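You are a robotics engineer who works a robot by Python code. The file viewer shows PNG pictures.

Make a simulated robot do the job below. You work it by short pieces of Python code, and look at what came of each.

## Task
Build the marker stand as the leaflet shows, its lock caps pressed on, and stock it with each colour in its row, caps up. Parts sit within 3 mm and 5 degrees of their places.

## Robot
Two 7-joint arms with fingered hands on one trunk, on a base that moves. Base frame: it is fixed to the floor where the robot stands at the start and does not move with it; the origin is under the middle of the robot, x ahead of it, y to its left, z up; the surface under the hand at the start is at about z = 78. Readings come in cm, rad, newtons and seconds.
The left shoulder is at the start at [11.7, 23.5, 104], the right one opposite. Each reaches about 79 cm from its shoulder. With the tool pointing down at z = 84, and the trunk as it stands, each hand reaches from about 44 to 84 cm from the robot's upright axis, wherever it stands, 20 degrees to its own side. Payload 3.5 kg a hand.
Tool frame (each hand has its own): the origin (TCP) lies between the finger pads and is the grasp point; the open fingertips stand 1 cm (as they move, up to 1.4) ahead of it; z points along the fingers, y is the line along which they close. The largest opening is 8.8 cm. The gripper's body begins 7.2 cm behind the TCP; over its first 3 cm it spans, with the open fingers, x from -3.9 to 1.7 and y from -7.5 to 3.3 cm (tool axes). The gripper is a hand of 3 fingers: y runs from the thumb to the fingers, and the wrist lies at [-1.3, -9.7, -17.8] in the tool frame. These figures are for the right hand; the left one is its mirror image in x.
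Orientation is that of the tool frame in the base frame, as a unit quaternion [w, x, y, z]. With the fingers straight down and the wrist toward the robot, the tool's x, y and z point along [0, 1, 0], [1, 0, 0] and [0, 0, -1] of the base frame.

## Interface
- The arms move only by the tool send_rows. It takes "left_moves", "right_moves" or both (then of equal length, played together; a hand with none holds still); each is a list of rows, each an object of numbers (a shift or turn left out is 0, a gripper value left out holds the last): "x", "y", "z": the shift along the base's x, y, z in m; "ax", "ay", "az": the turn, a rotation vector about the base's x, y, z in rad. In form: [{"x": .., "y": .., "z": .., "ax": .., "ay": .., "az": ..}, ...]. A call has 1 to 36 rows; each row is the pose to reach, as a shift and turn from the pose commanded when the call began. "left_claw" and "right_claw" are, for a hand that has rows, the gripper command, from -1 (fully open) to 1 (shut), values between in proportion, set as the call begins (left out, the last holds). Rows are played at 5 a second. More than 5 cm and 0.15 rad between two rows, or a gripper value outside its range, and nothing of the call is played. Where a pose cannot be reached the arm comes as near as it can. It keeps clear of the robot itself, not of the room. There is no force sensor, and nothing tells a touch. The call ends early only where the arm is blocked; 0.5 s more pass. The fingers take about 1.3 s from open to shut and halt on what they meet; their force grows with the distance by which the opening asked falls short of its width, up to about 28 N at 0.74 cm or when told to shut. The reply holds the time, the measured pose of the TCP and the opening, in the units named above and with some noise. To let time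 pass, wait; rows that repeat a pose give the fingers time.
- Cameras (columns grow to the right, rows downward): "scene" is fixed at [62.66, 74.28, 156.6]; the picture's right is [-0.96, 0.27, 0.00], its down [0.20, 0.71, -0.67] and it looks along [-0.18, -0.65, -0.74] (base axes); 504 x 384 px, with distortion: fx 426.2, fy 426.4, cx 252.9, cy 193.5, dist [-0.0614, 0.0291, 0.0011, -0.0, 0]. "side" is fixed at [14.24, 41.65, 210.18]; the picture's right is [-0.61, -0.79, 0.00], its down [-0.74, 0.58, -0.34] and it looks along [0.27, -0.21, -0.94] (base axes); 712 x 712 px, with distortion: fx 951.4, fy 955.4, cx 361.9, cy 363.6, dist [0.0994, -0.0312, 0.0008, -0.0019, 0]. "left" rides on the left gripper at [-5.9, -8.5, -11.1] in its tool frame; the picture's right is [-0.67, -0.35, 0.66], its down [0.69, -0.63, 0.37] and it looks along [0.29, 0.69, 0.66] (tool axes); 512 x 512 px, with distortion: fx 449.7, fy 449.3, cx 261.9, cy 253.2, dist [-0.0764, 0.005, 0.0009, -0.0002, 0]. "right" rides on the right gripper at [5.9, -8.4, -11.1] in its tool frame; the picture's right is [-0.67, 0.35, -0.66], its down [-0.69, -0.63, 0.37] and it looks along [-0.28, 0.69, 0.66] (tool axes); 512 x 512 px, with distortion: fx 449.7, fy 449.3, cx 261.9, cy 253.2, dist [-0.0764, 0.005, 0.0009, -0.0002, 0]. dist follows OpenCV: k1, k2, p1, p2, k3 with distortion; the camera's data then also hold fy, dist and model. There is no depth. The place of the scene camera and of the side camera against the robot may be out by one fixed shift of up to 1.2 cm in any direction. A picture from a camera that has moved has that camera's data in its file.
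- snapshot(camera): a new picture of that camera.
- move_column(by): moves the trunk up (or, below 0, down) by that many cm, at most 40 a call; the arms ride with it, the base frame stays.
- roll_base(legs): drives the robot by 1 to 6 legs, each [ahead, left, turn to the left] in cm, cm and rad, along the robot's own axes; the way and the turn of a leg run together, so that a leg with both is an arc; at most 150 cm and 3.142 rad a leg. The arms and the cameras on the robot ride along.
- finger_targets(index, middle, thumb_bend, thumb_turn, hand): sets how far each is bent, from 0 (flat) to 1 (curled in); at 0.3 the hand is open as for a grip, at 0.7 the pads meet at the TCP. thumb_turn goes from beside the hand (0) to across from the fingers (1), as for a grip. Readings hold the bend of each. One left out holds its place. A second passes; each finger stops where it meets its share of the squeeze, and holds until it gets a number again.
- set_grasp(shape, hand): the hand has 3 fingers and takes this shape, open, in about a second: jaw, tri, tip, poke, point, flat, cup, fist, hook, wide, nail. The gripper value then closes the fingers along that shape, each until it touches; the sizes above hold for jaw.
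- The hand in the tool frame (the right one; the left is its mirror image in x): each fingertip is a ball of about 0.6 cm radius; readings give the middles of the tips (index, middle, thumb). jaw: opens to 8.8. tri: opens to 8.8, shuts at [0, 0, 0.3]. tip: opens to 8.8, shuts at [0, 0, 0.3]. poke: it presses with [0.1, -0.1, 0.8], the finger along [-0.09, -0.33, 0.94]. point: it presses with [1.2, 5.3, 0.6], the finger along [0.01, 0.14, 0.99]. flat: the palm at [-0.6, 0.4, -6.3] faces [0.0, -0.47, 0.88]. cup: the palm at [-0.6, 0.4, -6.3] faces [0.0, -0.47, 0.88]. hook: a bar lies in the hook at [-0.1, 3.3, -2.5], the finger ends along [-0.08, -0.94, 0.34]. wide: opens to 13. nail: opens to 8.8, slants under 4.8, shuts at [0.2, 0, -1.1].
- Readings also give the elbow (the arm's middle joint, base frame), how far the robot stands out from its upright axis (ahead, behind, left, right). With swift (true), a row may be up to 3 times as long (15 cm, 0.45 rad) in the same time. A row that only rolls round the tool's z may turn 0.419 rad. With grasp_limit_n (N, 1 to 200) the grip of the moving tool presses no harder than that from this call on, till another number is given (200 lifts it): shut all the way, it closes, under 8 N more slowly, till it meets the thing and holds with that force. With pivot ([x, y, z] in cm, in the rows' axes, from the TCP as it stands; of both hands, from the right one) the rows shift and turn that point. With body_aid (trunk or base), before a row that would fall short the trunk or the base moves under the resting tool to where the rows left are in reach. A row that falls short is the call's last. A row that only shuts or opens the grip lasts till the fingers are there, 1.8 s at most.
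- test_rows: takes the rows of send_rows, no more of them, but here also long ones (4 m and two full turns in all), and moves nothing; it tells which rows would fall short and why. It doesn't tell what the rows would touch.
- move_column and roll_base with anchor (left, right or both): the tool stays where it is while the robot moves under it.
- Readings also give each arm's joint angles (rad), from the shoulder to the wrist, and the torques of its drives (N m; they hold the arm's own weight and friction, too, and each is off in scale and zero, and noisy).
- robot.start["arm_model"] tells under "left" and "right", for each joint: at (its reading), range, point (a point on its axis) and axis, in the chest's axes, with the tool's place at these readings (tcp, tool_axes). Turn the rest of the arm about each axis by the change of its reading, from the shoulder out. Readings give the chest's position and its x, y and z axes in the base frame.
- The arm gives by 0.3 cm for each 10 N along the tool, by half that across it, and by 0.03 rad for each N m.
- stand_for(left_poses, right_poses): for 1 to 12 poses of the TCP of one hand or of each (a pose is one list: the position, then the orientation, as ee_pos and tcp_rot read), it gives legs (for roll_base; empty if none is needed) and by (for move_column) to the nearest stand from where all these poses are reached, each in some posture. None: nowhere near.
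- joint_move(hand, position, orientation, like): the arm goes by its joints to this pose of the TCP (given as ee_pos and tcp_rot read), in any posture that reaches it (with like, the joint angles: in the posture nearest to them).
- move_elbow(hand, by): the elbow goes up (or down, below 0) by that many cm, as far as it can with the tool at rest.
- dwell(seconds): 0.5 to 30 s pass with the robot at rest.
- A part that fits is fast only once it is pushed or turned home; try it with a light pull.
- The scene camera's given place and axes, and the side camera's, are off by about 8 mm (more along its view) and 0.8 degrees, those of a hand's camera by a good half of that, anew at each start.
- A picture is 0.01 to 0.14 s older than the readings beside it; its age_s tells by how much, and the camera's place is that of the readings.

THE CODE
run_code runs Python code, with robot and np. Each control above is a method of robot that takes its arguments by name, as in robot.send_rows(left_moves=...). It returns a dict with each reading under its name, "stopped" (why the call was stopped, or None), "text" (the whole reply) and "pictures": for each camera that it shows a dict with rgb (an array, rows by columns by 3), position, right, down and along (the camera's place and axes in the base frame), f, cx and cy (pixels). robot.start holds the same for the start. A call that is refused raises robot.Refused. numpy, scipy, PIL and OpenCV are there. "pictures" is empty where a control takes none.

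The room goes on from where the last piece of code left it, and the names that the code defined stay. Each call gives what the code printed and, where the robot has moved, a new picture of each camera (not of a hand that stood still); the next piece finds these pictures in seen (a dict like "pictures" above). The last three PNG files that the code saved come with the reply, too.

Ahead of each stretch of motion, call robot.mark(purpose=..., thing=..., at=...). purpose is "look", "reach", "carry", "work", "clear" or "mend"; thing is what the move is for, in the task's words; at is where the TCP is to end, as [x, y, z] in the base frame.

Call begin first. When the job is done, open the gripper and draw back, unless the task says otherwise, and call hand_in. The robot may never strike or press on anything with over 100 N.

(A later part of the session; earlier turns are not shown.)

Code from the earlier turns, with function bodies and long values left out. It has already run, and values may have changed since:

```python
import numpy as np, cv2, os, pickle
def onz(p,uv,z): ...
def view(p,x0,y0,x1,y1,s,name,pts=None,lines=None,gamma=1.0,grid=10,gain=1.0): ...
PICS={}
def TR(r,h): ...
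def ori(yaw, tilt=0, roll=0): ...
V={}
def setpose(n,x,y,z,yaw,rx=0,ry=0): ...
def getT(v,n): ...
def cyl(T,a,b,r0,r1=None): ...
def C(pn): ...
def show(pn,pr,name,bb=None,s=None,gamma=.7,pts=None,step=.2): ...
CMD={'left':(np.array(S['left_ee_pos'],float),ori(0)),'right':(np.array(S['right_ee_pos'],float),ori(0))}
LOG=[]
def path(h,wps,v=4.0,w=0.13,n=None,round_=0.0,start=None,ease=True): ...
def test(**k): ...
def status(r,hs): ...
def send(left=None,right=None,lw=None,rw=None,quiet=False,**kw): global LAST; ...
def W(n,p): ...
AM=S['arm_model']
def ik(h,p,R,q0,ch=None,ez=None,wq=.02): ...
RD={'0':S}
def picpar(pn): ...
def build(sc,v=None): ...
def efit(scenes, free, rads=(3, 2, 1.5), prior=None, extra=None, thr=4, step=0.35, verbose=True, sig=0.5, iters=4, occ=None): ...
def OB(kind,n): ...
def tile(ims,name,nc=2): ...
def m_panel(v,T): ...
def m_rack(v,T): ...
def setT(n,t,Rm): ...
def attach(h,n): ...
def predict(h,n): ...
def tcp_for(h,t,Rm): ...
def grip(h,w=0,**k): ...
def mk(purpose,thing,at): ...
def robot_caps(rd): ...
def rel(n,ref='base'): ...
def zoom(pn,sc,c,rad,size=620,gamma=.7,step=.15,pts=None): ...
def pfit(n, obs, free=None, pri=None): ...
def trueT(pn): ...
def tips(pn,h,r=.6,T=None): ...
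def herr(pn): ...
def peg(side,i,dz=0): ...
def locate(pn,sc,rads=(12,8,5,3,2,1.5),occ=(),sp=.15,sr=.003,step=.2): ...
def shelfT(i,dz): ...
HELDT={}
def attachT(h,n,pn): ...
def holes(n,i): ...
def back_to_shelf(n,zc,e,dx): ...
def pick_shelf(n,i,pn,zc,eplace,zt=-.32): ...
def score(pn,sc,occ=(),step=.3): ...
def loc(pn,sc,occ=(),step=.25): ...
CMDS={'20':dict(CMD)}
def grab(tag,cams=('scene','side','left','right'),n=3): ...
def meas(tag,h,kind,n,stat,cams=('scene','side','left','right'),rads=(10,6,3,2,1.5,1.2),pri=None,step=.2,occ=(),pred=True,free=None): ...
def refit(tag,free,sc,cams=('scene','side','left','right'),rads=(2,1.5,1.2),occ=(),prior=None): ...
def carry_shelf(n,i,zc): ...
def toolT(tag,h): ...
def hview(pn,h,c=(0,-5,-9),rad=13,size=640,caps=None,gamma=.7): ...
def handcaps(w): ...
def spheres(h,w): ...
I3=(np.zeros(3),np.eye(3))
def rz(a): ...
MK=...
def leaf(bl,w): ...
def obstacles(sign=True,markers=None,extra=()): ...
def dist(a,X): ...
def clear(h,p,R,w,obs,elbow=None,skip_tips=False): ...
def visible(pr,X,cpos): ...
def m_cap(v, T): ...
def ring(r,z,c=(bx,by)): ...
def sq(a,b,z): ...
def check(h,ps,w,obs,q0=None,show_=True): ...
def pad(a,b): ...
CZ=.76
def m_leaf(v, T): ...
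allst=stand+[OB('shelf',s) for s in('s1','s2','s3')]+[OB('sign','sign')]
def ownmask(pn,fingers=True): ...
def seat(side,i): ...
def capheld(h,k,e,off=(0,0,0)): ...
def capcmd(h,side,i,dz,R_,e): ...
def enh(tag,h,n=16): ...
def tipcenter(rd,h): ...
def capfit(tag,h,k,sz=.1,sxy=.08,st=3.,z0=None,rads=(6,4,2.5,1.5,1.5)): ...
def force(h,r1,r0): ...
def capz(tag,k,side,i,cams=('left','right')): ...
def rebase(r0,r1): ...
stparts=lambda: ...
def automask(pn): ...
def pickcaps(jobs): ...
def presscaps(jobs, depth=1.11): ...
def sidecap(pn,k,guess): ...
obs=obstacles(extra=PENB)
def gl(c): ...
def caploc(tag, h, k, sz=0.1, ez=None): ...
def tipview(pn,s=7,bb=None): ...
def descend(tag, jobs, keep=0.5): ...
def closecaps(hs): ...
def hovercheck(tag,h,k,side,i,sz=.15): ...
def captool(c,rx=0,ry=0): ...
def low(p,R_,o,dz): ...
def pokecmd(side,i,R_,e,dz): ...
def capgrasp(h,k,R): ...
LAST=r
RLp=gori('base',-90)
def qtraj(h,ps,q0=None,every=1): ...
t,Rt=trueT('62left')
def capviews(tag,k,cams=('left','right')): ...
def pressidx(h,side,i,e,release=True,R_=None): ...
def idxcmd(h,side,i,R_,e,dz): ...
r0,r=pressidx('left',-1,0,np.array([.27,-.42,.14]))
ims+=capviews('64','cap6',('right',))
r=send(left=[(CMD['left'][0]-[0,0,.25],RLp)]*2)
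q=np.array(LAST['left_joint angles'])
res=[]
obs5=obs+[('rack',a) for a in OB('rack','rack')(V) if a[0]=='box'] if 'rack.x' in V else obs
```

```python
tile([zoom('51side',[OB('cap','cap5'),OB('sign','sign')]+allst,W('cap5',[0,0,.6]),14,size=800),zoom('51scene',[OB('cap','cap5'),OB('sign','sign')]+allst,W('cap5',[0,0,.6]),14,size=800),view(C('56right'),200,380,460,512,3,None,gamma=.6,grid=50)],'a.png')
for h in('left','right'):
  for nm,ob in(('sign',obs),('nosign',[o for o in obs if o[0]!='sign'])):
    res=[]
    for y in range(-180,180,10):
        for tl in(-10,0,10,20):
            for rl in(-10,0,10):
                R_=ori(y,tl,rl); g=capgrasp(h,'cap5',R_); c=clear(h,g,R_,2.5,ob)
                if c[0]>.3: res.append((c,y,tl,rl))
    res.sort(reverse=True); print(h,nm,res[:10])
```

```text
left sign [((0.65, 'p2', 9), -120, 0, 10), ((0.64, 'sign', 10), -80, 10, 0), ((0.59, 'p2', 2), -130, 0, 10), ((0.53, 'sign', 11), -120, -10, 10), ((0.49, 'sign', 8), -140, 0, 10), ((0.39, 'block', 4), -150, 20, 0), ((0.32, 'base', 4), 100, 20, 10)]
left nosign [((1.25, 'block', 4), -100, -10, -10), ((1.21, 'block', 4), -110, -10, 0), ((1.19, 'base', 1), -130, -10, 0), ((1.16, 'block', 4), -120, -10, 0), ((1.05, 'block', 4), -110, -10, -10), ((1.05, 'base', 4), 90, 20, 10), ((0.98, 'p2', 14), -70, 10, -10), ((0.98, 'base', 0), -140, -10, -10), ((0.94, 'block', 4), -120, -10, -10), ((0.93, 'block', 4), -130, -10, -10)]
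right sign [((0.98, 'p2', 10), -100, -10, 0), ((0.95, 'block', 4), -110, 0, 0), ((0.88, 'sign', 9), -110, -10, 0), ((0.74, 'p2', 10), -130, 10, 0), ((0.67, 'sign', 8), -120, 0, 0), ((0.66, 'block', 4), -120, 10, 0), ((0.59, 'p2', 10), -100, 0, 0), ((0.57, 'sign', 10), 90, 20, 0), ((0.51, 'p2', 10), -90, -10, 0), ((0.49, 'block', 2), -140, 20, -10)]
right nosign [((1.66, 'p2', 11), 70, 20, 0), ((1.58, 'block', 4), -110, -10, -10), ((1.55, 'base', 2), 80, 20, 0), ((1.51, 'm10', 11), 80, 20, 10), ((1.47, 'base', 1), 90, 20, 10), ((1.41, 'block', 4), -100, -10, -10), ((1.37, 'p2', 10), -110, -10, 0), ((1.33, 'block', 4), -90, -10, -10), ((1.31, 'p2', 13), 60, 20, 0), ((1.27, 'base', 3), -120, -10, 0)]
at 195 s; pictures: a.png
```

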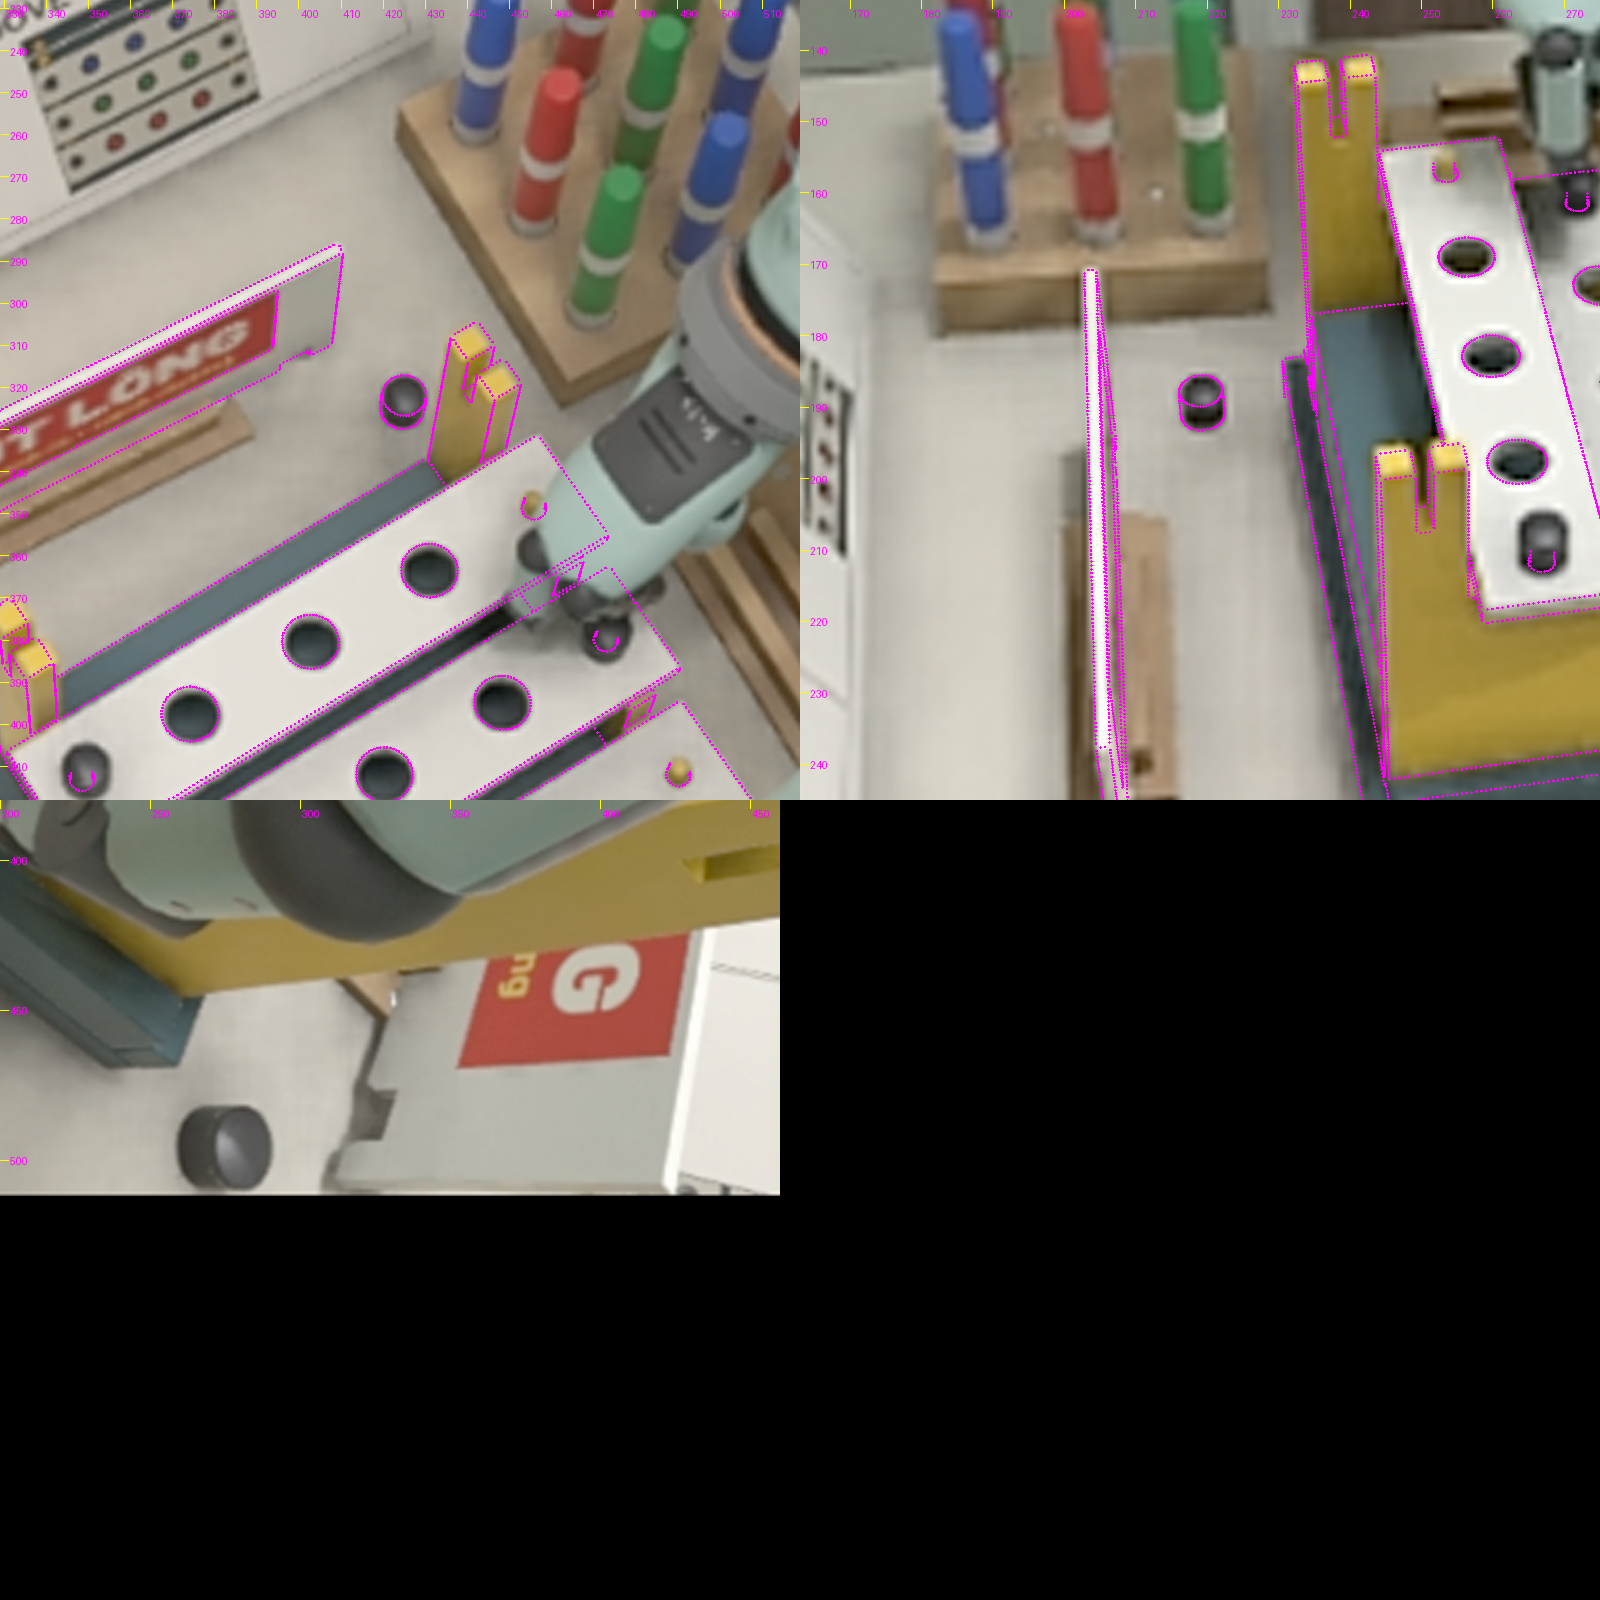

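```python
obs5=obs+[('caps',cyl(I3,seat(s_,i_),seat(s_,i_)+[0,0,1.3],.8)) for s_,i_ in((1,0),(1,1),(1,2),(-1,1))]
best=[]
for y in(-130,-127,-124,-121):
    for tl in(-6,-3,0):
        for rl in(4,6,8):
            R_=ori(y,tl,rl); g=capgrasp('left','cap5',R_); c=min(clear('left',g+[0,0,dz],R_,2.5,obs5) for dz in(0,1,2.2,4)); best.append((c,y,tl,rl))
best.sort(reverse=True); print(best[:8])
R5=ori(-124,-3,6); g5=capgrasp('left','cap5',R5)
for ez in(96,99,102,105,108,111):
    x,e,pts=ik('left',g5,R5,q,wq=.005,ez=ez); print(ez,'%.2f'%e,x.round(2),pts[3].round(1),clear('left',g5,R5,2.5,[o for o in obs5 if o[0] in('p1',)],elbow=pts[3]))
pL0,RL0=CMD['left']; e5=np.array([.25,-.42,.15])
wl=[(pL0+[0,0,3.2],RL0,2.),(np.array([37,8,93.5]),ori(-103,-1,2)),(np.array([46,9,94.]),ori(-116,-3,5)),(g5+[.7,3.5,11]-e5,R5,3.),(g5+[0,.5,6]-e5,R5,2.5),(g5+[0,0,2.2]-e5,R5,1.5)]
psL=path('left',wl,n=17,round_=.8)
print([clear('left',p+e5,R,2.6,obs5) for p,R in psL]); qtraj('left',psL,every=2); check('left',[(p+e5,R) for p,R in psL[3:]],2.6,obs5)
```

```text
[((0.92, 'block', 4), -121, -3, 8), ((0.89, 'sign', 10), -124, -3, 8), ((0.82, 'sign', 10), -127, -3, 8), ((0.82, 'p2', 2), -130, 0, 8), ((0.8, 'block', 4), -127, 0, 8), ((0.77, 'block', 4), -124, 0, 8), ((0.75, 'sign', 10), -121, -6, 8), ((0.75, 'block', 4), -127, 0, 6)]
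96 0.00 [ 1.5   0.51 -1.11  1.42  2.12 -1.28 -0.61] [46.3 37.5 96. ] (-0.73, 'p1', 99)
99 0.00 [ 1.6   0.55 -1.27  1.42  2.22 -1.14 -0.69] [47.  37.6 99. ] (0.12, 'p1', 99)
102 0.00 [ 1.71  0.57 -1.43  1.42  2.34 -1.01 -0.79] [ 47.3  37.3 102. ] (0.99, 'p1', 99)
105 0.00 [ 1.82  0.58 -1.6   1.42  2.5  -0.89 -0.92] [ 47.4  36.5 105. ] (1.87, 'p1', 99)
108 0.00 [ 1.94  0.56 -1.78  1.42  2.72 -0.78 -1.09] [ 47.1  35.3 108. ] (2.73, 'p1', 99)
111 0.03 [ 2.    0.55 -1.87  1.42  2.84 -0.74 -1.19] [ 46.8  34.5 109.4] (3.04, 'p1', 99)
[(0.73, 's1', 6), (1.88, 's2', 3), (2.07, 'caps', 3), (2.15, 'caps', 3), (2.98, 's3', 6), (1.92, 'p2', 3), (0.94, 'p2', 4), (0.46, 'p2', 4), (0.55, 'p2', 4), (0.35, 'p2', 2), (0.9, 'p2', 2), (0.97, 'p2', 2), (0.97, 'p2', 2), (0.99, 'p2', 2), (0.94, 'sign', 8), (0.91, 'sign', 8), (0.9, 'sign', 8)]
0 [31.8  6.9 87.2] 0.00 [ 1.51  0.64 -1.02  2.34  1.65 -1.48  0.9 ] [46.7 41.2 97.9]
2 [33.3  7.2 90.6] 0.00 [ 1.57  0.68 -0.95  2.3   1.79 -1.48  0.82] [ 47.   41.9 100.3]
4 [38.5  8.1 93.4] 0.00 [ 1.54  0.74 -0.82  2.15  2.01 -1.51  0.47] [ 46.8  44.  100.5]
6 [44.5  8.6 93.7] 0.00 [ 1.48  0.73 -0.74  1.92  2.17 -1.6   0.08] [46.5 44.3 99. ]
8 [48.4  6.9 91.9] 0.00 [ 1.48  0.63 -0.74  1.7   2.22 -1.67 -0.16] [46.6 41.7 97.6]
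10 [50.1  4.4 88.9] 0.00 [ 1.46  0.53 -0.76  1.54  2.18 -1.69 -0.31] [46.3 38.9 96.1]
12 [49.8  2.5 85.6] 0.00 [ 1.42  0.46 -0.78  1.5   2.09 -1.65 -0.35] [45.7 37.3 94.2]
14 [49.7  1.8 83. ] 0.00 [ 1.38  0.42 -0.79  1.47  2.04 -1.62 -0.4 ] [45.1 36.7 92.7]
16 [49.7  1.6 81.2] 0.00 [ 1.35  0.4  -0.8   1.45  2.   -1.6  -0.43] [44.6 36.5 91.7]
left rows 14 min clearance (-1.58, 'p1', 99, 13) ik err 0.00 margin 0.29 q [ 1.361  0.386 -0.791  1.427  2.    -1.608 -0.435] elbow [44.606 35.987 91.706]
at 195 s; pictures: none, as the robot has not moved
```

```python
R5=ori(-123,-3,7.5); g5=capgrasp('left','cap5',R5)
print([clear('left',g5+[0,0,dz],R5,2.5,obs5) for dz in(0,1,2.2,4,6,8,10)])
p1=pL0+[0,0,3.6]
wl=[(np.array([37,9.5,93.5]),ori(-103,-1,2)),(np.array([46,10.5,94.]),ori(-115,-3,5)),(g5+[1.2,5.5,12]-e5,ori(-121,-3,7),3.),(g5+[.25,.9,6.3]-e5,R5,2.5),(g5+[0,0,2.2]-e5,R5,1.5)]
psL=path('left',wl,n=16,round_=.6,start=(p1,RL0))
print([clear('left',p+e5,R,2.6,obs5) for p,R in psL])
for ez in(106,109,112,115):
    x0,e,pts=ik('left',p1,RL0,q,wq=.005,ez=ez); print('start',x0.round(2),pts[3].round(1)); x=x0; mm=9; cl=(9,)
    for p,R in psL+[(g5-e5,R5)]:
        x,e,pts=ik('left',p,R,x,wq=.05); rg=np.array(AM['left']['range']); mm=min(mm,np.minimum(x-rg[:,0],rg[:,1]-x).min()); cl=min(cl,clear('left',p+e5,R,2.5,[o for o in obs5 if o[0]=='p1'],elbow=pts[3]))
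    print('   end',x.round(2),pts[3].round(1),'margin %.2f'%mm,cl)
```

```text
[(0.85, 'sign', 10), (1.01, 'p2', 2), (1.01, 'p2', 2), (1.01, 'p2', 2), (1.01, 'p2', 2), (1.01, 'p2', 2), (1.19, 'p2', 2)]
[(2.5, 'caps', 3), (2.78, 'caps', 3), (3.2, 's3', 6), (3.0, 'p2', 4), (2.48, 'p2', 4), (2.17, 'p2', 4), (1.53, 'p2', 4), (1.84, 'p2', 2), (1.55, 'p2', 2), (1.18, 'p2', 2), (1.06, 'p2', 2), (0.98, 'p2', 2), (0.94, 'p2', 2), (0.94, 'p2', 2), (0.97, 'p2', 2), (1.01, 'p2', 2)]
start [ 1.76  0.75 -1.16  2.34  1.7  -1.24  0.89] [ 47.3  41.8 106. ]
   end [ 1.42  0.5  -1.01  1.47  2.01 -1.33 -0.54] [45.6 38.2 93.9] margin 0.19 (-1.39, 'p1', 99)
start [ 1.87  0.79 -1.26  2.35  1.67 -1.11  0.88] [ 47.  42. 109.]
   end [ 1.48  0.53 -1.11  1.48  2.07 -1.23 -0.58] [46.3 38.5 95.8] margin 0.19 (-0.88, 'p1', 99)
start [ 1.98  0.81 -1.37  2.35  1.65 -0.98  0.86] [ 46.4  42.  112. ]
   end [ 1.55  0.56 -1.21  1.48  2.12 -1.14 -0.63] [46.7 38.6 97.7] margin 0.18 (-0.36, 'p1', 99)
start [ 2.09  0.83 -1.48  2.35  1.62 -0.85  0.85] [ 45.6  41.7 115. ]
   end [ 1.61  0.58 -1.3   1.48  2.18 -1.07 -0.68] [47.1 38.6 99.4] margin 0.18 (0.13, 'p1', 99)
at 195 s; pictures: none, as the robot has not moved
```

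```python
def simq(h,ps,x,ob,w=2.5,e_=0):
    mm=9; cl=(9,); rg=np.array(AM[h]['range'])
    for p,R in ps:
        x,e,pts=ik(h,p,R,x,wq=.05); mm=min(mm,np.minimum(x-rg[:,0],rg[:,1]-x).min()); cl=min(cl,clear(h,p+e_,R,w,ob,elbow=pts[3]))
    return x,pts[3],mm,cl
oP=[o for o in obs5 if o[0]=='p1']
full=path('left',[(p1,RL0,2.)],n=2)+psL
for cut in(10,12,14):
    x,el,mm,cl=simq('left',full[:cut],q,oP,e_=e5); print('cut',cut,full[cut-1][0].round(1),x.round(2),el.round(1),cl)
    for by in(8,11,14):
        x0,e,pts=ik('left',*full[cut-1],x,wq=.005,ez=el[2]+by); x1,el1,mm,cl=simq('left',full[cut:]+[(g5-e5,R5)],x0,oP,e_=e5); print('   by',by,x0.round(2),pts[3].round(1),'->',el1.round(1),'%.2f'%mm,cl)
```

```text
cut 10 [50.2  7.4 91.3] [ 1.46  0.64 -0.72  1.66  2.21 -1.68 -0.22] [46.4 42.  97.2] (5.88, 'p1', 14)
   by 8 [ 1.71  0.82 -1.12  1.67  2.35 -1.29 -0.46] [ 47.   44.4 105.2] -> [46.7 38.6 97.7] 0.53 (-0.34, 'p1', 99)
   by 11 [ 1.82  0.86 -1.29  1.68  2.44 -1.16 -0.56] [ 46.7  44.5 108.2] -> [ 47.2  38.5 100.7] 0.44 (0.49, 'p1', 99)
   by 14 [ 1.94  0.88 -1.46  1.68  2.54 -1.05 -0.68] [ 46.3  44.3 111.2] -> [ 47.5  37.9 103.6] 0.33 (1.34, 'p1', 99)
cut 12 [50.4  4.9 88.4] [ 1.43  0.55 -0.75  1.58  2.13 -1.66 -0.29] [46.1 39.7 95.5] (3.83, 'p1', 14)
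   by 8 [ 1.68  0.73 -1.15  1.6   2.3  -1.26 -0.52] [ 47.3  42.  103.5] -> [46.8 38.6 97.9] 0.60 (-0.31, 'p1', 99)
   by 11 [ 1.79  0.77 -1.31  1.6   2.39 -1.13 -0.62] [ 47.3  42.  106.5] -> [ 47.3  38.5 100.8] 0.50 (0.53, 'p1', 99)
   by 14 [ 1.91  0.78 -1.48  1.6   2.51 -1.01 -0.74] [ 47.   41.7 109.5] -> [ 47.5  37.8 103.8] 0.38 (1.39, 'p1', 99)
cut 14 [50.   2.7 85.4] [ 1.4   0.47 -0.77  1.53  2.05 -1.62 -0.35] [45.6 37.8 93.7] (1.05, 'p1', 99)
   by 8 [ 1.65  0.65 -1.18  1.54  2.24 -1.21 -0.56] [ 47.3  39.9 101.7] -> [46.8 38.6 97.9] 0.65 (-0.29, 'p1', 99)
   by 11 [ 1.76  0.68 -1.34  1.54  2.34 -1.08 -0.65] [ 47.5  39.8 104.7] -> [ 47.3  38.4 100.9] 0.55 (0.55, 'p1', 99)
   by 14 [ 1.87  0.7  -1.5   1.54  2.46 -0.96 -0.77] [ 47.3  39.4 107.7] -> [ 47.5  37.8 103.9] 0.42 (1.41, 'p1', 99)
at 195 s; pictures: none, as the robot has not moved
```

```python
pL0,RL0=CMD['left']; p1=pL0+[0,0,3.9]
wl=[(p1,RL0,2.),(np.array([37,9.5,93.5]),ori(-103,-1,2)),(np.array([46,10.5,94.]),ori(-115,-3,5)),(g5+[1.2,5.5,12]-e5,ori(-121,-3,7),3.)]
psL=path('left',wl,n=10,round_=.6); print([clear('left',p+e5,R,2.6,obs5) for p,R in psL])
mk('reach','lock cap',g5)
r=send(left=psL,lw=2.4)
r=robot.move_elbow(hand='left',by=16); LAST=r; LOG.append(r); status(r,['left','right']); print(r['stopped'])
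grab('65'); loc('65left',allst+[OB('sign','sign')]); e5=herr('65left')
tile([show('65left',build(allst+[OB('sign','sign'),OB('cap','cap5')]),None,bb=[0,0,512,512],s=1.6,gamma=.6)],'a.png',1)
```

```text
[(0.83, 's1', 6), (2.22, 's2', 3), (2.58, 'caps', 3), (2.89, 'caps', 3), (3.11, 's3', 6), (2.61, 'p2', 4), (2.49, 'p2', 4), (1.66, 'p2', 4), (1.96, 'p2', 2), (2.15, 'p2', 2)]
left t=197.1 [51.09  6.9  91.22] err [ 0.216 -0.157  0.203] [ 0.34  0.12 -0.09] w 2.42 tips [[-0.46, 1.85, 0.35], [0.86, 1.84, 0.27], [0.04, -1.88, 0.18]] 
   q [1.489, 0.634, -0.745, 1.634, 2.222, -1.674, -0.241] tq [14.18, 3.07, 5.27, 0.81, 0.22, 0.36, 0.05] elb [46.84, 41.77, 97.78]
left t=198.4 [51.06  6.88 91.18] err [ 0.186 -0.177  0.163] [ 0.05 -0.03  0.02] w 2.42 tips [[-0.46, 1.85, 0.35], [0.86, 1.84, 0.27], [0.04, -1.88, 0.18]] 
   q [2.005, 0.862, -1.557, 1.644, 2.615, -1.004, -0.771] tq [14.71, 3.59, 5.47, -2.08, 0.18, 0.17, 0.07] elb [46.07, 43.47, 113.05]
right t=198.4 [36.11 -7.33 94.08] err [ 0.11 -0.33  0.08] [-0.12 -0.11  0.07] w 2.75 tips [[0.49, 1.94, 0.26], [-0.89, 1.86, 0.34], [0.09, -2.0, 0.27]] 
   q [1.29, 1.62, -0.717, 2.278, 2.594, -1.326, -0.309] tq [7.73, 5.91, 5.27, -1.78, 0.3, 0.21, 0.14] elb [15.48, -36.39, 109.21]
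None
65left true [51.072  6.706 91.288] true-cmd [ 0.198 -0.351  0.271] [-0.187  0.056  0.029]
at 198 s; pictures: scene, left, side, a.png
```

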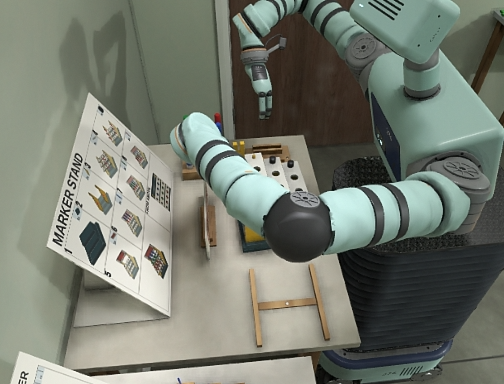

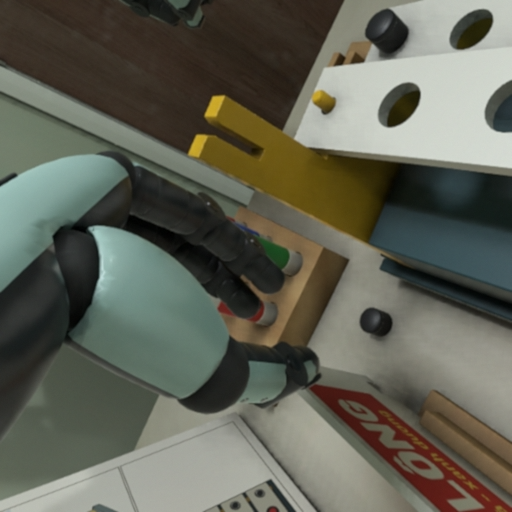

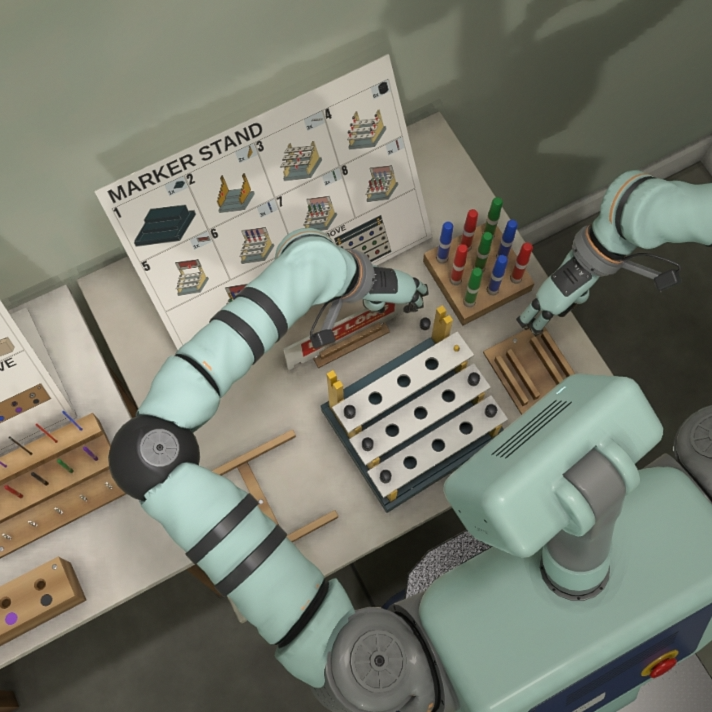

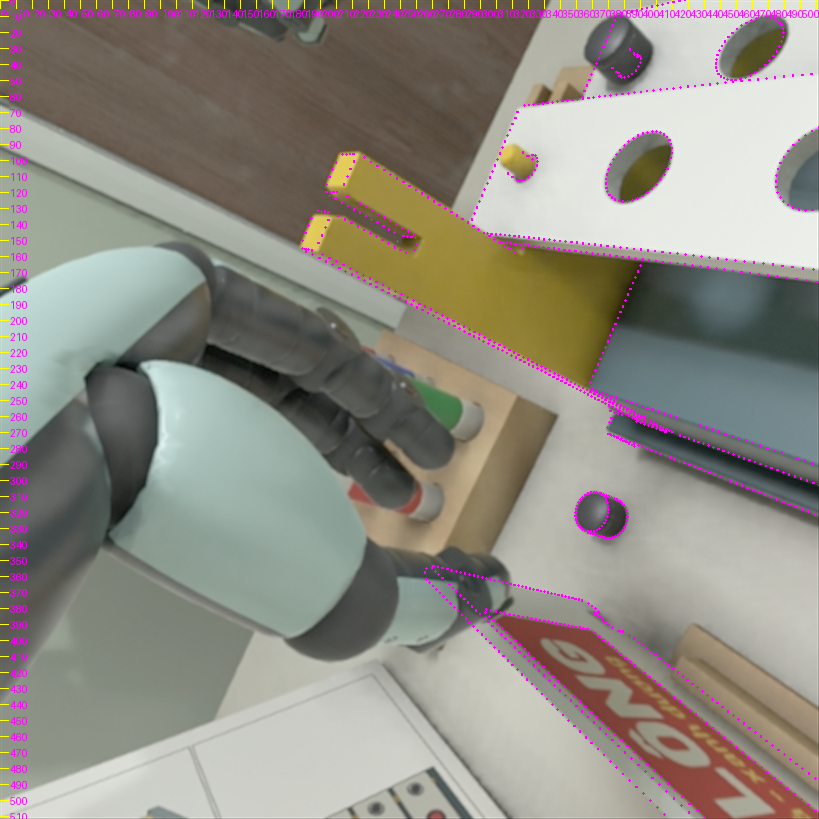

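```python
blk=[a for n,a in obs if n=='block']; 
im0=show('65left',blk,None,bb=[220,180,400,360],s=3.5,gamma=.6)
print([onz(C('65left'),np.array(u),z) for u,z in(((348,259),78.28),((322,246),81.1))])
wl=[(g5+[.25,.9,6.3]-e5,R5,2.5),(g5+[0,0,2.2]-e5,R5,1.5)]
psL=path('left',wl,n=7,round_=.6); print([clear('left',p+e5,R,2.45,obs5) for p,R in psL], simq('left',psL+[(g5-e5,R5)],np.array(LAST['left_joint angles']),oP,e_=e5))
r=send(left=psL); grab('66'); loc('66left',allst+[OB('sign','sign')]); e5=herr('66left')
ownmask('66left'); efit({'66left':[OB('cap','cap5')]},['cap5.x','cap5.y'],rads=(6,4,2,1.5),step=.05,iters=3,sig=1.2)
t,Rt=trueT('66left'); print('cap in tool',Rt.T@(W('cap5',[0,0,CZ])-t))
tile([im0,zoom('66left',[OB('cap','cap5')],W('cap5',[0,0,.6]),2.5),show('66left',build(allst+[OB('sign','sign'),OB('cap','cap5')])+blk,None,bb=[0,0,512,512],s=1.3,gamma=.6),zoom('66side',[OB('cap','cap5')],W('cap5',[0,3,8]),16)],'a.png')
```

```text
Traceback (most recent call last):
  File "code127", line 2, in <module>
    im0=show('65left',blk,None,bb=[220,180,400,360],s=3.5,gamma=.6)
  File "code9", line 145, in show
    K,X,D=prims_pts(pr,cpos,step=step); X=X[visible(pr,X,cpos)&(((X-cpos)@p['along'])>3)]; uv=proj(p,X); h,w=p['rgb'].shape[:2]
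          ~~~~~~~~~^^^^^^^^^^^^^^^^^^^
  File "code9", line 69, in prims_pts
    return np.vstack(K),np.vstack(X),np.vstack(D)
           ~~~~~~~~~^^^
ValueError: need at least one array to concatenate
at 198 s; pictures: none, as the robot has not moved
```

```python
cb=[onz(C('65left'),np.array(u),z) for u,z in(((348,259),78.28),((322,246),81.1))]; print(cb, MK['m11']*[1,1,0]+rz(-10)@[-5.95,5.95,0])
assert np.linalg.norm((cb[0]-(MK['m11']+rz(-10)@[-5.95,5.95,0]))[:2])<.45
wl=[(g5+[.25,.9,6.3]-e5,R5,2.5),(g5+[0,0,2.2]-e5,R5,1.5)]
psL=path('left',wl,n=7,round_=.6); print([clear('left',p+e5,R,2.45,obs5) for p,R in psL], simq('left',psL+[(g5-e5,R5)],np.array(LAST['left_joint angles']),oP,e_=e5))
r=send(left=psL); grab('66'); loc('66left',allst+[OB('sign','sign')]); e5=herr('66left')
ownmask('66left'); efit({'66left':[OB('cap','cap5')]},['cap5.x','cap5.y'],rads=(6,4,2,1.5),step=.05,iters=3,sig=1.2)
t,Rt=trueT('66left'); print('cap in tool',Rt.T@(W('cap5',[0,0,CZ])-t))
tile([zoom('66left',[OB('cap','cap5')],W('cap5',[0,0,.6]),2.5),show('66left',build(allst+[OB('sign','sign'),OB('cap','cap5')]),None,bb=[0,0,512,512],s=1.3,gamma=.6),zoom('66side',[OB('cap','cap5')],W('cap5',[0,3,8]),16)],'a.png')
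```

```text
[array([46.394, -3.355, 78.28 ]), array([46.347, -3.274, 81.1  ])] [46.354 -3.186  0.   ]
[(1.66, 'p2', 2), (1.15, 'p2', 2), (1.03, 'p2', 2), (0.96, 'p2', 2), (0.93, 'p2', 2), (0.97, 'p2', 2), (1.01, 'p2', 2)] (array([ 1.814,  0.603, -1.619,  1.48 ,  2.435, -0.81 , -0.905]), array([ 47.635,  37.288, 105.328]), np.float64(0.2653220464992283), (1.85, 'p1', 99))
left t=200.3 [49.97  1.43 81.24] err [ 0.244 -0.058  0.144] [0.06 0.03 0.33] w 2.42 tips [[-0.46, 1.85, 0.35], [0.86, 1.84, 0.27], [0.04, -1.88, 0.18]] 
   q [1.85, 0.63, -1.578, 1.515, 2.421, -0.853, -0.827] tq [14.7, 2.89, 5.43, -1.39, 0.16, 0.26, 0.04] elb [47.63, 38.12, 106.36]
66left true [49.9    1.136 81.02 ] true-cmd [ 0.174 -0.352 -0.076] [-0.056 -0.12   0.042]
cap5.x 49.922±0.006; cap5.y 1.395±0.007
{'66left': (191, 0.46)}
cap in tool [-0.382 -0.332  1.927]
at 200 s; pictures: scene, left, side, a.png
```

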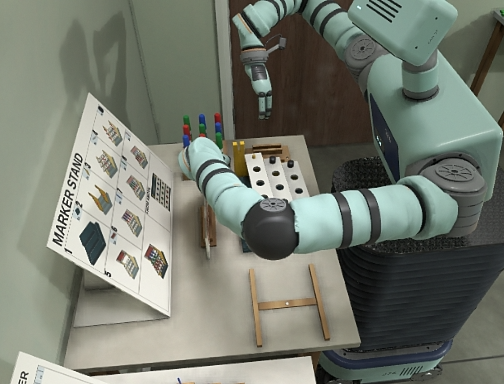

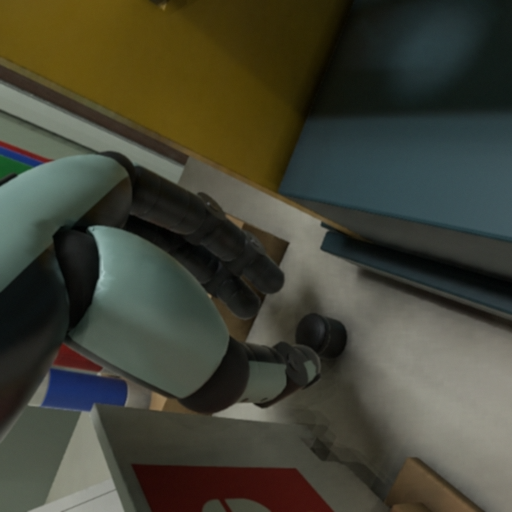

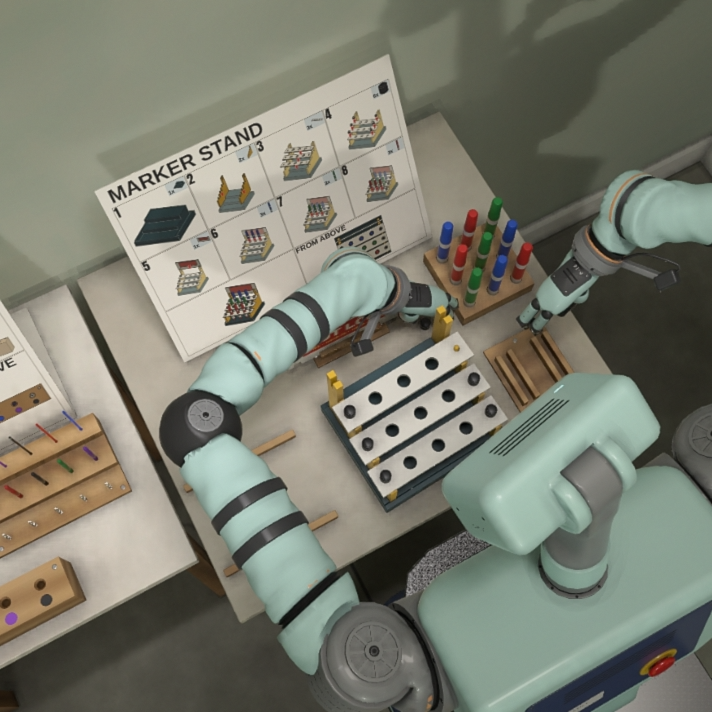

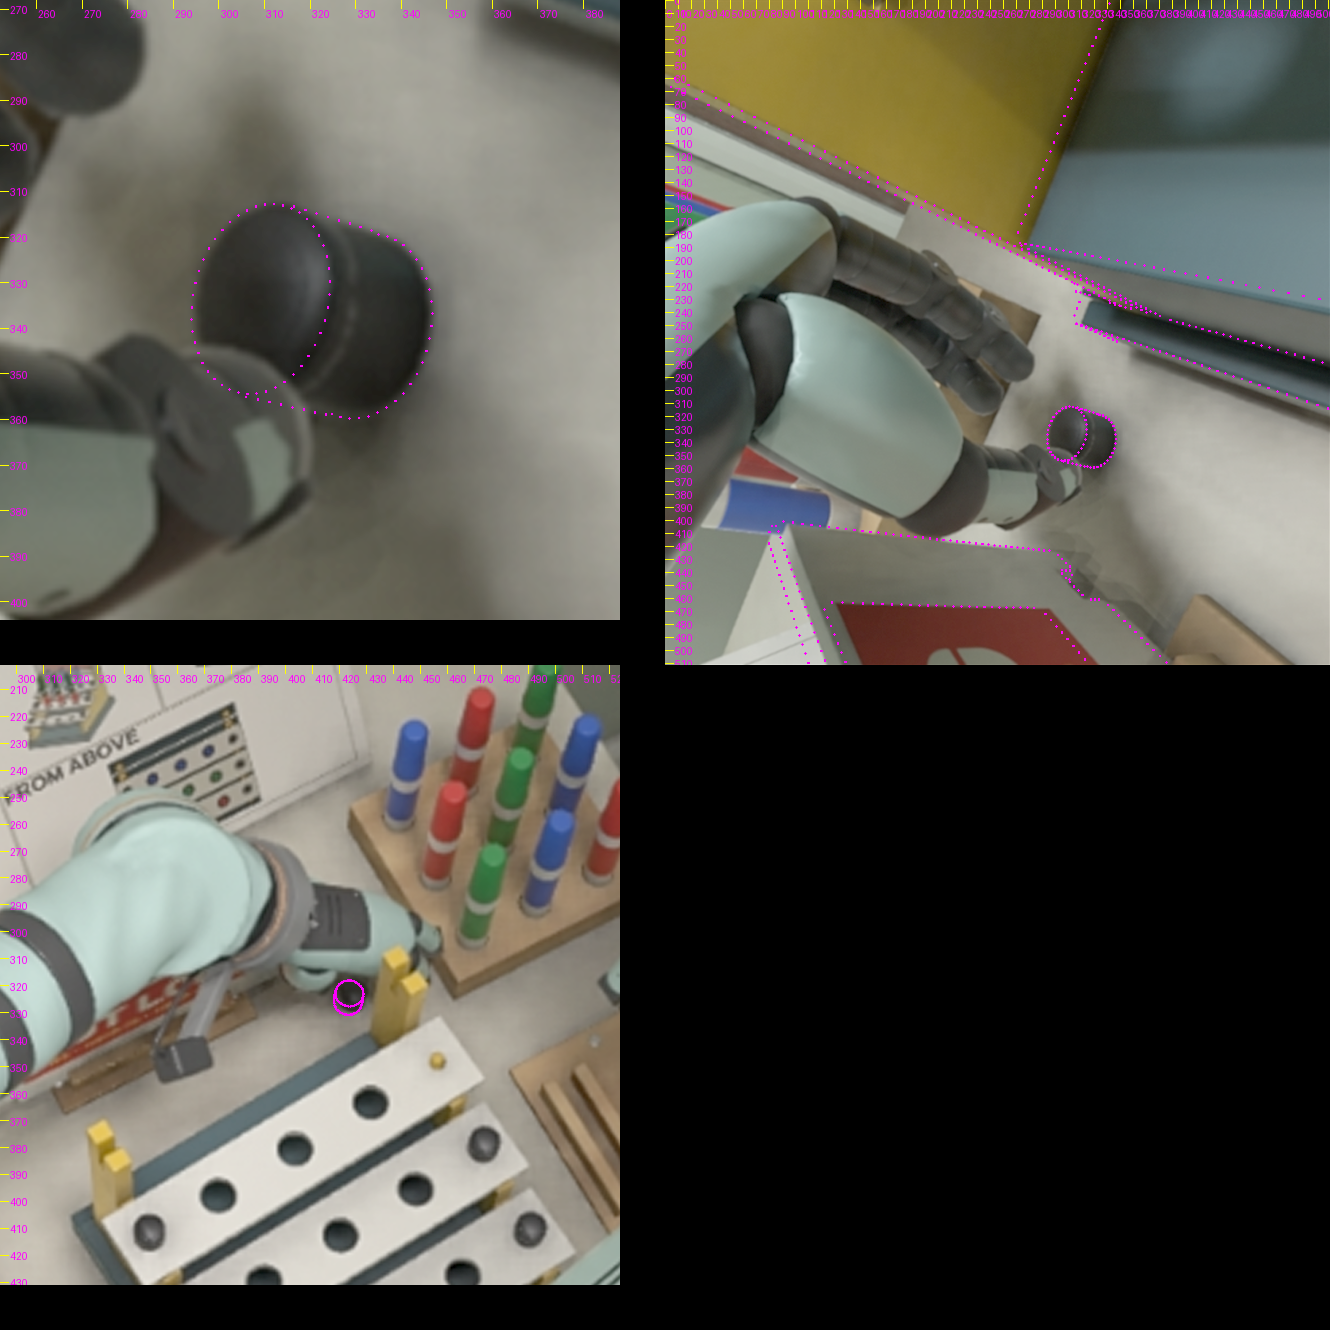

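```python
setpose('cap5',49.91,1.14,78.284,0)
e5=caploc('66','left','cap5',ez=.17)
tile([zoom('66left',[OB('cap','cap5')],W('cap5',[0,0,.6]),2.5),show('66left',build(allst+[OB('sign','sign'),OB('cap','cap5')]),None,bb=[0,0,512,512],s=1.3,gamma=.6)],'a.png')
```

```text
cap5.x 49.889±0.006; cap5.y 1.455±0.052; cap5.z 78.259±0.054
{'66left': (194, 0.17)}
left score 21.71893682672578 cap moved [-0.021  0.315 -0.025] cap in tool [-0.278 -0.132  2.225] e [ 0.144 -0.035  0.169]
at 200 s; pictures: a.png
```

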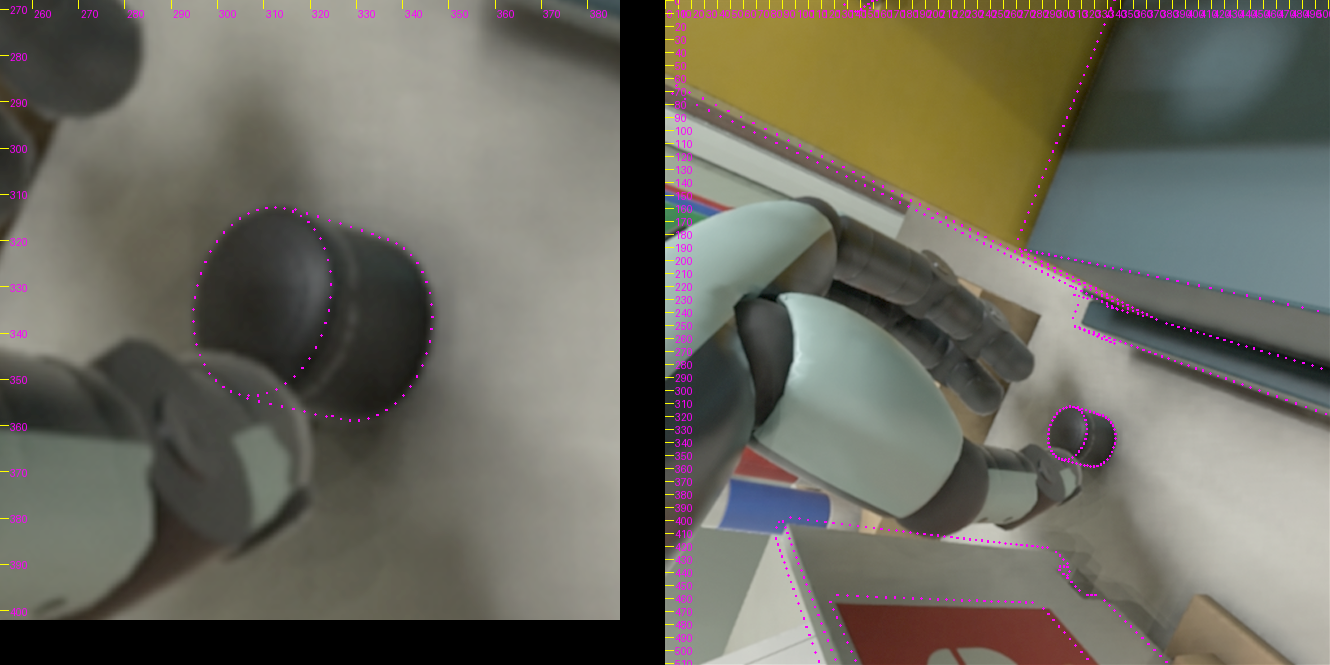

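```python
h='left'; k='cap5'; R_=CMD[h][1]; t,_=trueT('66'+h); rd=TR(RD['66'],h)[0]; tgL=capgrasp(h,k,R_)+(rd-t)+[0,0,.04]
g=tgL-(rd-CMDS['66'][h][0]); setT(k+'_0',*getT(V,k))
mk('reach','lock cap',g)
r=send(left=path(h,[(g+[0,0,1.3],R_,1.),(g,R_,.8)],n=4),quiet=True)
print('off target',R_.inv().apply(TR(r,h)[0]-tgL),force(h,r,RD['66']),r['left_elbow'])
grab('67',('left',))
caploc('67',h,k,ez=(trueT('66'+h)[0]-TR(RD['66'],h)[0]+TR(LAST,h)[0]-CMD[h][0])[2])
t,Rt=trueT('67left'); c=Rt.T@(W(k,[0,0,CZ])-t); ims=[zoom('67'+h,[OB('cap',k)],W(k,[0,0,.6]),2.5,gamma=.5)]
if -.2<c[0]<.1 and abs(c[1])<.3 and c[2]<.33:
    r=send(left=[CMD[h]],lw=0,grasp_limit_n=8); print(tipcenter(r,h)); grab('68',('left',),n=1)
    for k1,k2 in zip(picpar('68left'),picpar('67left')): V[k1]=V[k2]
    enh('68','left',8); ims+=[view(PICS['68eleft'][1],228,285,318,375,7,None)]
tile(ims,'a.png')
```

```text
off target [0.043 0.15  0.01 ] [ 0.5 -0.9 -0.6] [47.68, 37.65, 105.07]
cap5.x 49.856±0.008; cap5.y 1.469±0.064; cap5.z 78.270±0.057
{'67left': (169, 0.36)}
left score 13.174462757296082 cap moved [-0.032  0.015  0.011] cap in tool [-0.095 -0.086  0.139] e [ 0.118 -0.125  0.172]
left t=202.8 [49.95  1.28 79.18] err [ 0.19  -0.208  0.167] [0.06 0.03 0.33] w 1.08 tips [[-0.54, 1.36, 0.32], [0.89, 0.91, 0.31], [-0.06, -0.97, 0.23]] 
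   q [1.81, 0.609, -1.581, 1.494, 2.389, -0.834, -0.848] tq [14.99, 3.55, 5.29, -1.02, 0.23, 0.23, 0.06] elb [47.68, 37.65, 105.07]
[-0.108  0.234  1.205]
at 203 s; pictures: scene, left, side, a.png
```

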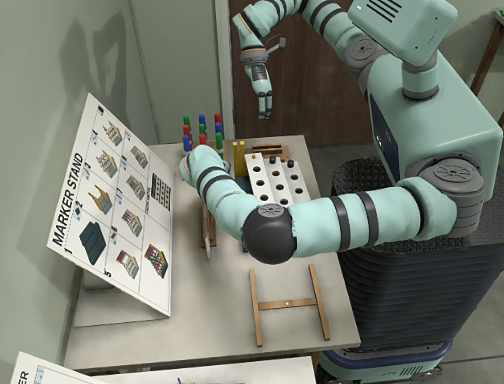

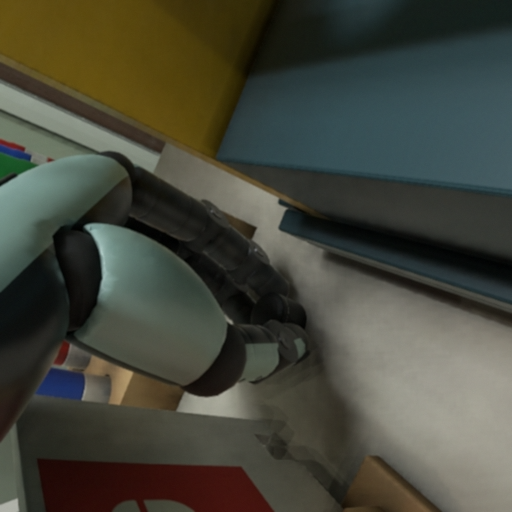

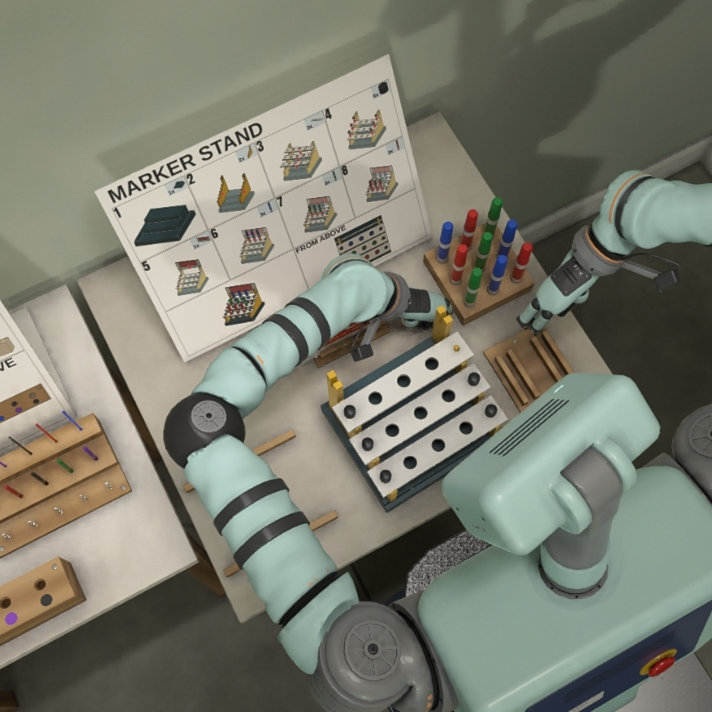

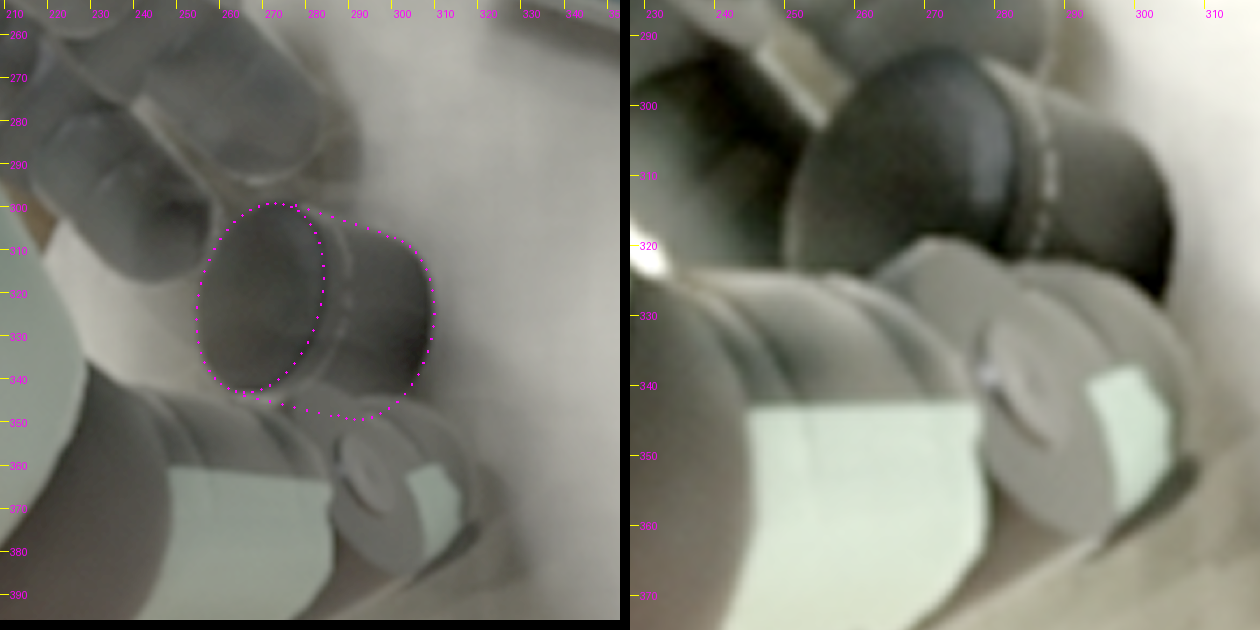

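```python
h='left'; pL0,RL0=CMD[h]; HELDT[h]=(np.array([-.12,.18,.14])+RL0.inv().apply([0,0,-CZ]),RL0.inv())
RLp=ori(-100,-3,7.5); eL=np.array([.24,-.42,.2]); hL=capcmd('left',-1,2,1.5,RLp,eL); e5=np.array([.2,-.35,.17])
wl=[(pL0+[0,0,2.2],RL0,1.3),(pL0+[.25,.9,6.3],RL0,2.5),(pL0+[1.,5.5,12.3],ori(-120,-3,7.5),3.),(np.array([45.5,9.,94.]),ori(-110,-3,7.5)),(hL+[-.2,2.5,1.6],RLp,3.),(hL+[0,0,.8],RLp,1.5),(hL,RLp,1.)]
psL=path('left',wl,n=15,round_=.5); print([clear('left',p+e5,R,.9,obs5) for p,R in psL], simq('left',psL,np.array(LAST['left_joint angles']),oP,e_=e5))
assert min(clear('left',p+e5,R,.9,obs5)[0] for p,R in psL)>.6
assert 'every row' in test(left=psL)['text']
mk('carry','lock cap',hL)
r=send(left=psL); grab('69')
eL,oL,i1=hovercheck('69','left','cap5',-1,2,sz=.1)
loc('69right',allst); enh('69','right',8)
tile(capviews('69','cap5'),'a.png')
```

```text
[(1.04, 'p2', 2), (1.04, 'p2', 2), (0.99, 'p2', 2), (0.98, 'p2', 2), (1.05, 'p2', 2), (1.22, 'p2', 2), (1.7, 'p2', 2), (1.81, 'p2', 2), (1.53, 'p2', 4), (1.42, 'p2', 4), (0.62, 'p2', 3), (1.06, 'p2', 3), (0.84, 'p2', 3), (0.77, 'p2', 3), (0.77, 'p2', 3)] (array([ 2.399,  0.824, -1.877,  2.077,  1.931, -0.408,  0.148]), array([ 42.525,  40.251, 122.22 ]), np.float64(0.31765904351665863), (2.06, 'p1', 99))
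every row is in reach
left fingertips at the last pose, as now bent (base frame): [[41.0, 2.6, 91.7], [42.4, 2.7, 91.9], [41.9, 4.8, 91.8]]
left t=206.4 [41.7   3.86 92.17] err [ 0.185 -0.18   0.295] [ 0.45  0.06 -0.18] w 0.91 tips [[-0.59, 1.19, 0.35], [0.89, 0.91, 0.31], [0.13, -1.01, 0.17]] 
   q [2.421, 0.812, -1.88, 2.065, 1.986, -0.414, 0.115] tq [11.69, 2.44, 4.06, -3.04, 0.07, 0.27, 0.01] elb [42.3, 40.19, 122.91]
69left true [41.811  3.595 92.118] true-cmd [ 0.296 -0.445  0.242] [ 0.267  0.011 -0.202]
cap5.x 41.797±0.028; cap5.y 3.501±0.065; cap5.z 91.256±0.056; cap5.rx 0.660±0.983; cap5.ry -6.758±0.923
{'69eleft': (187, 0.36)}
tips centre [-0.019  0.159  1.179] cap centre in tool [-0.098  0.115  0.101]
cap5 cap - seat [0.167 0.067 1.585] tilt 0.6595481702736662 -6.757724471333877
at 206 s; pictures: scene, left, side, a.png
```

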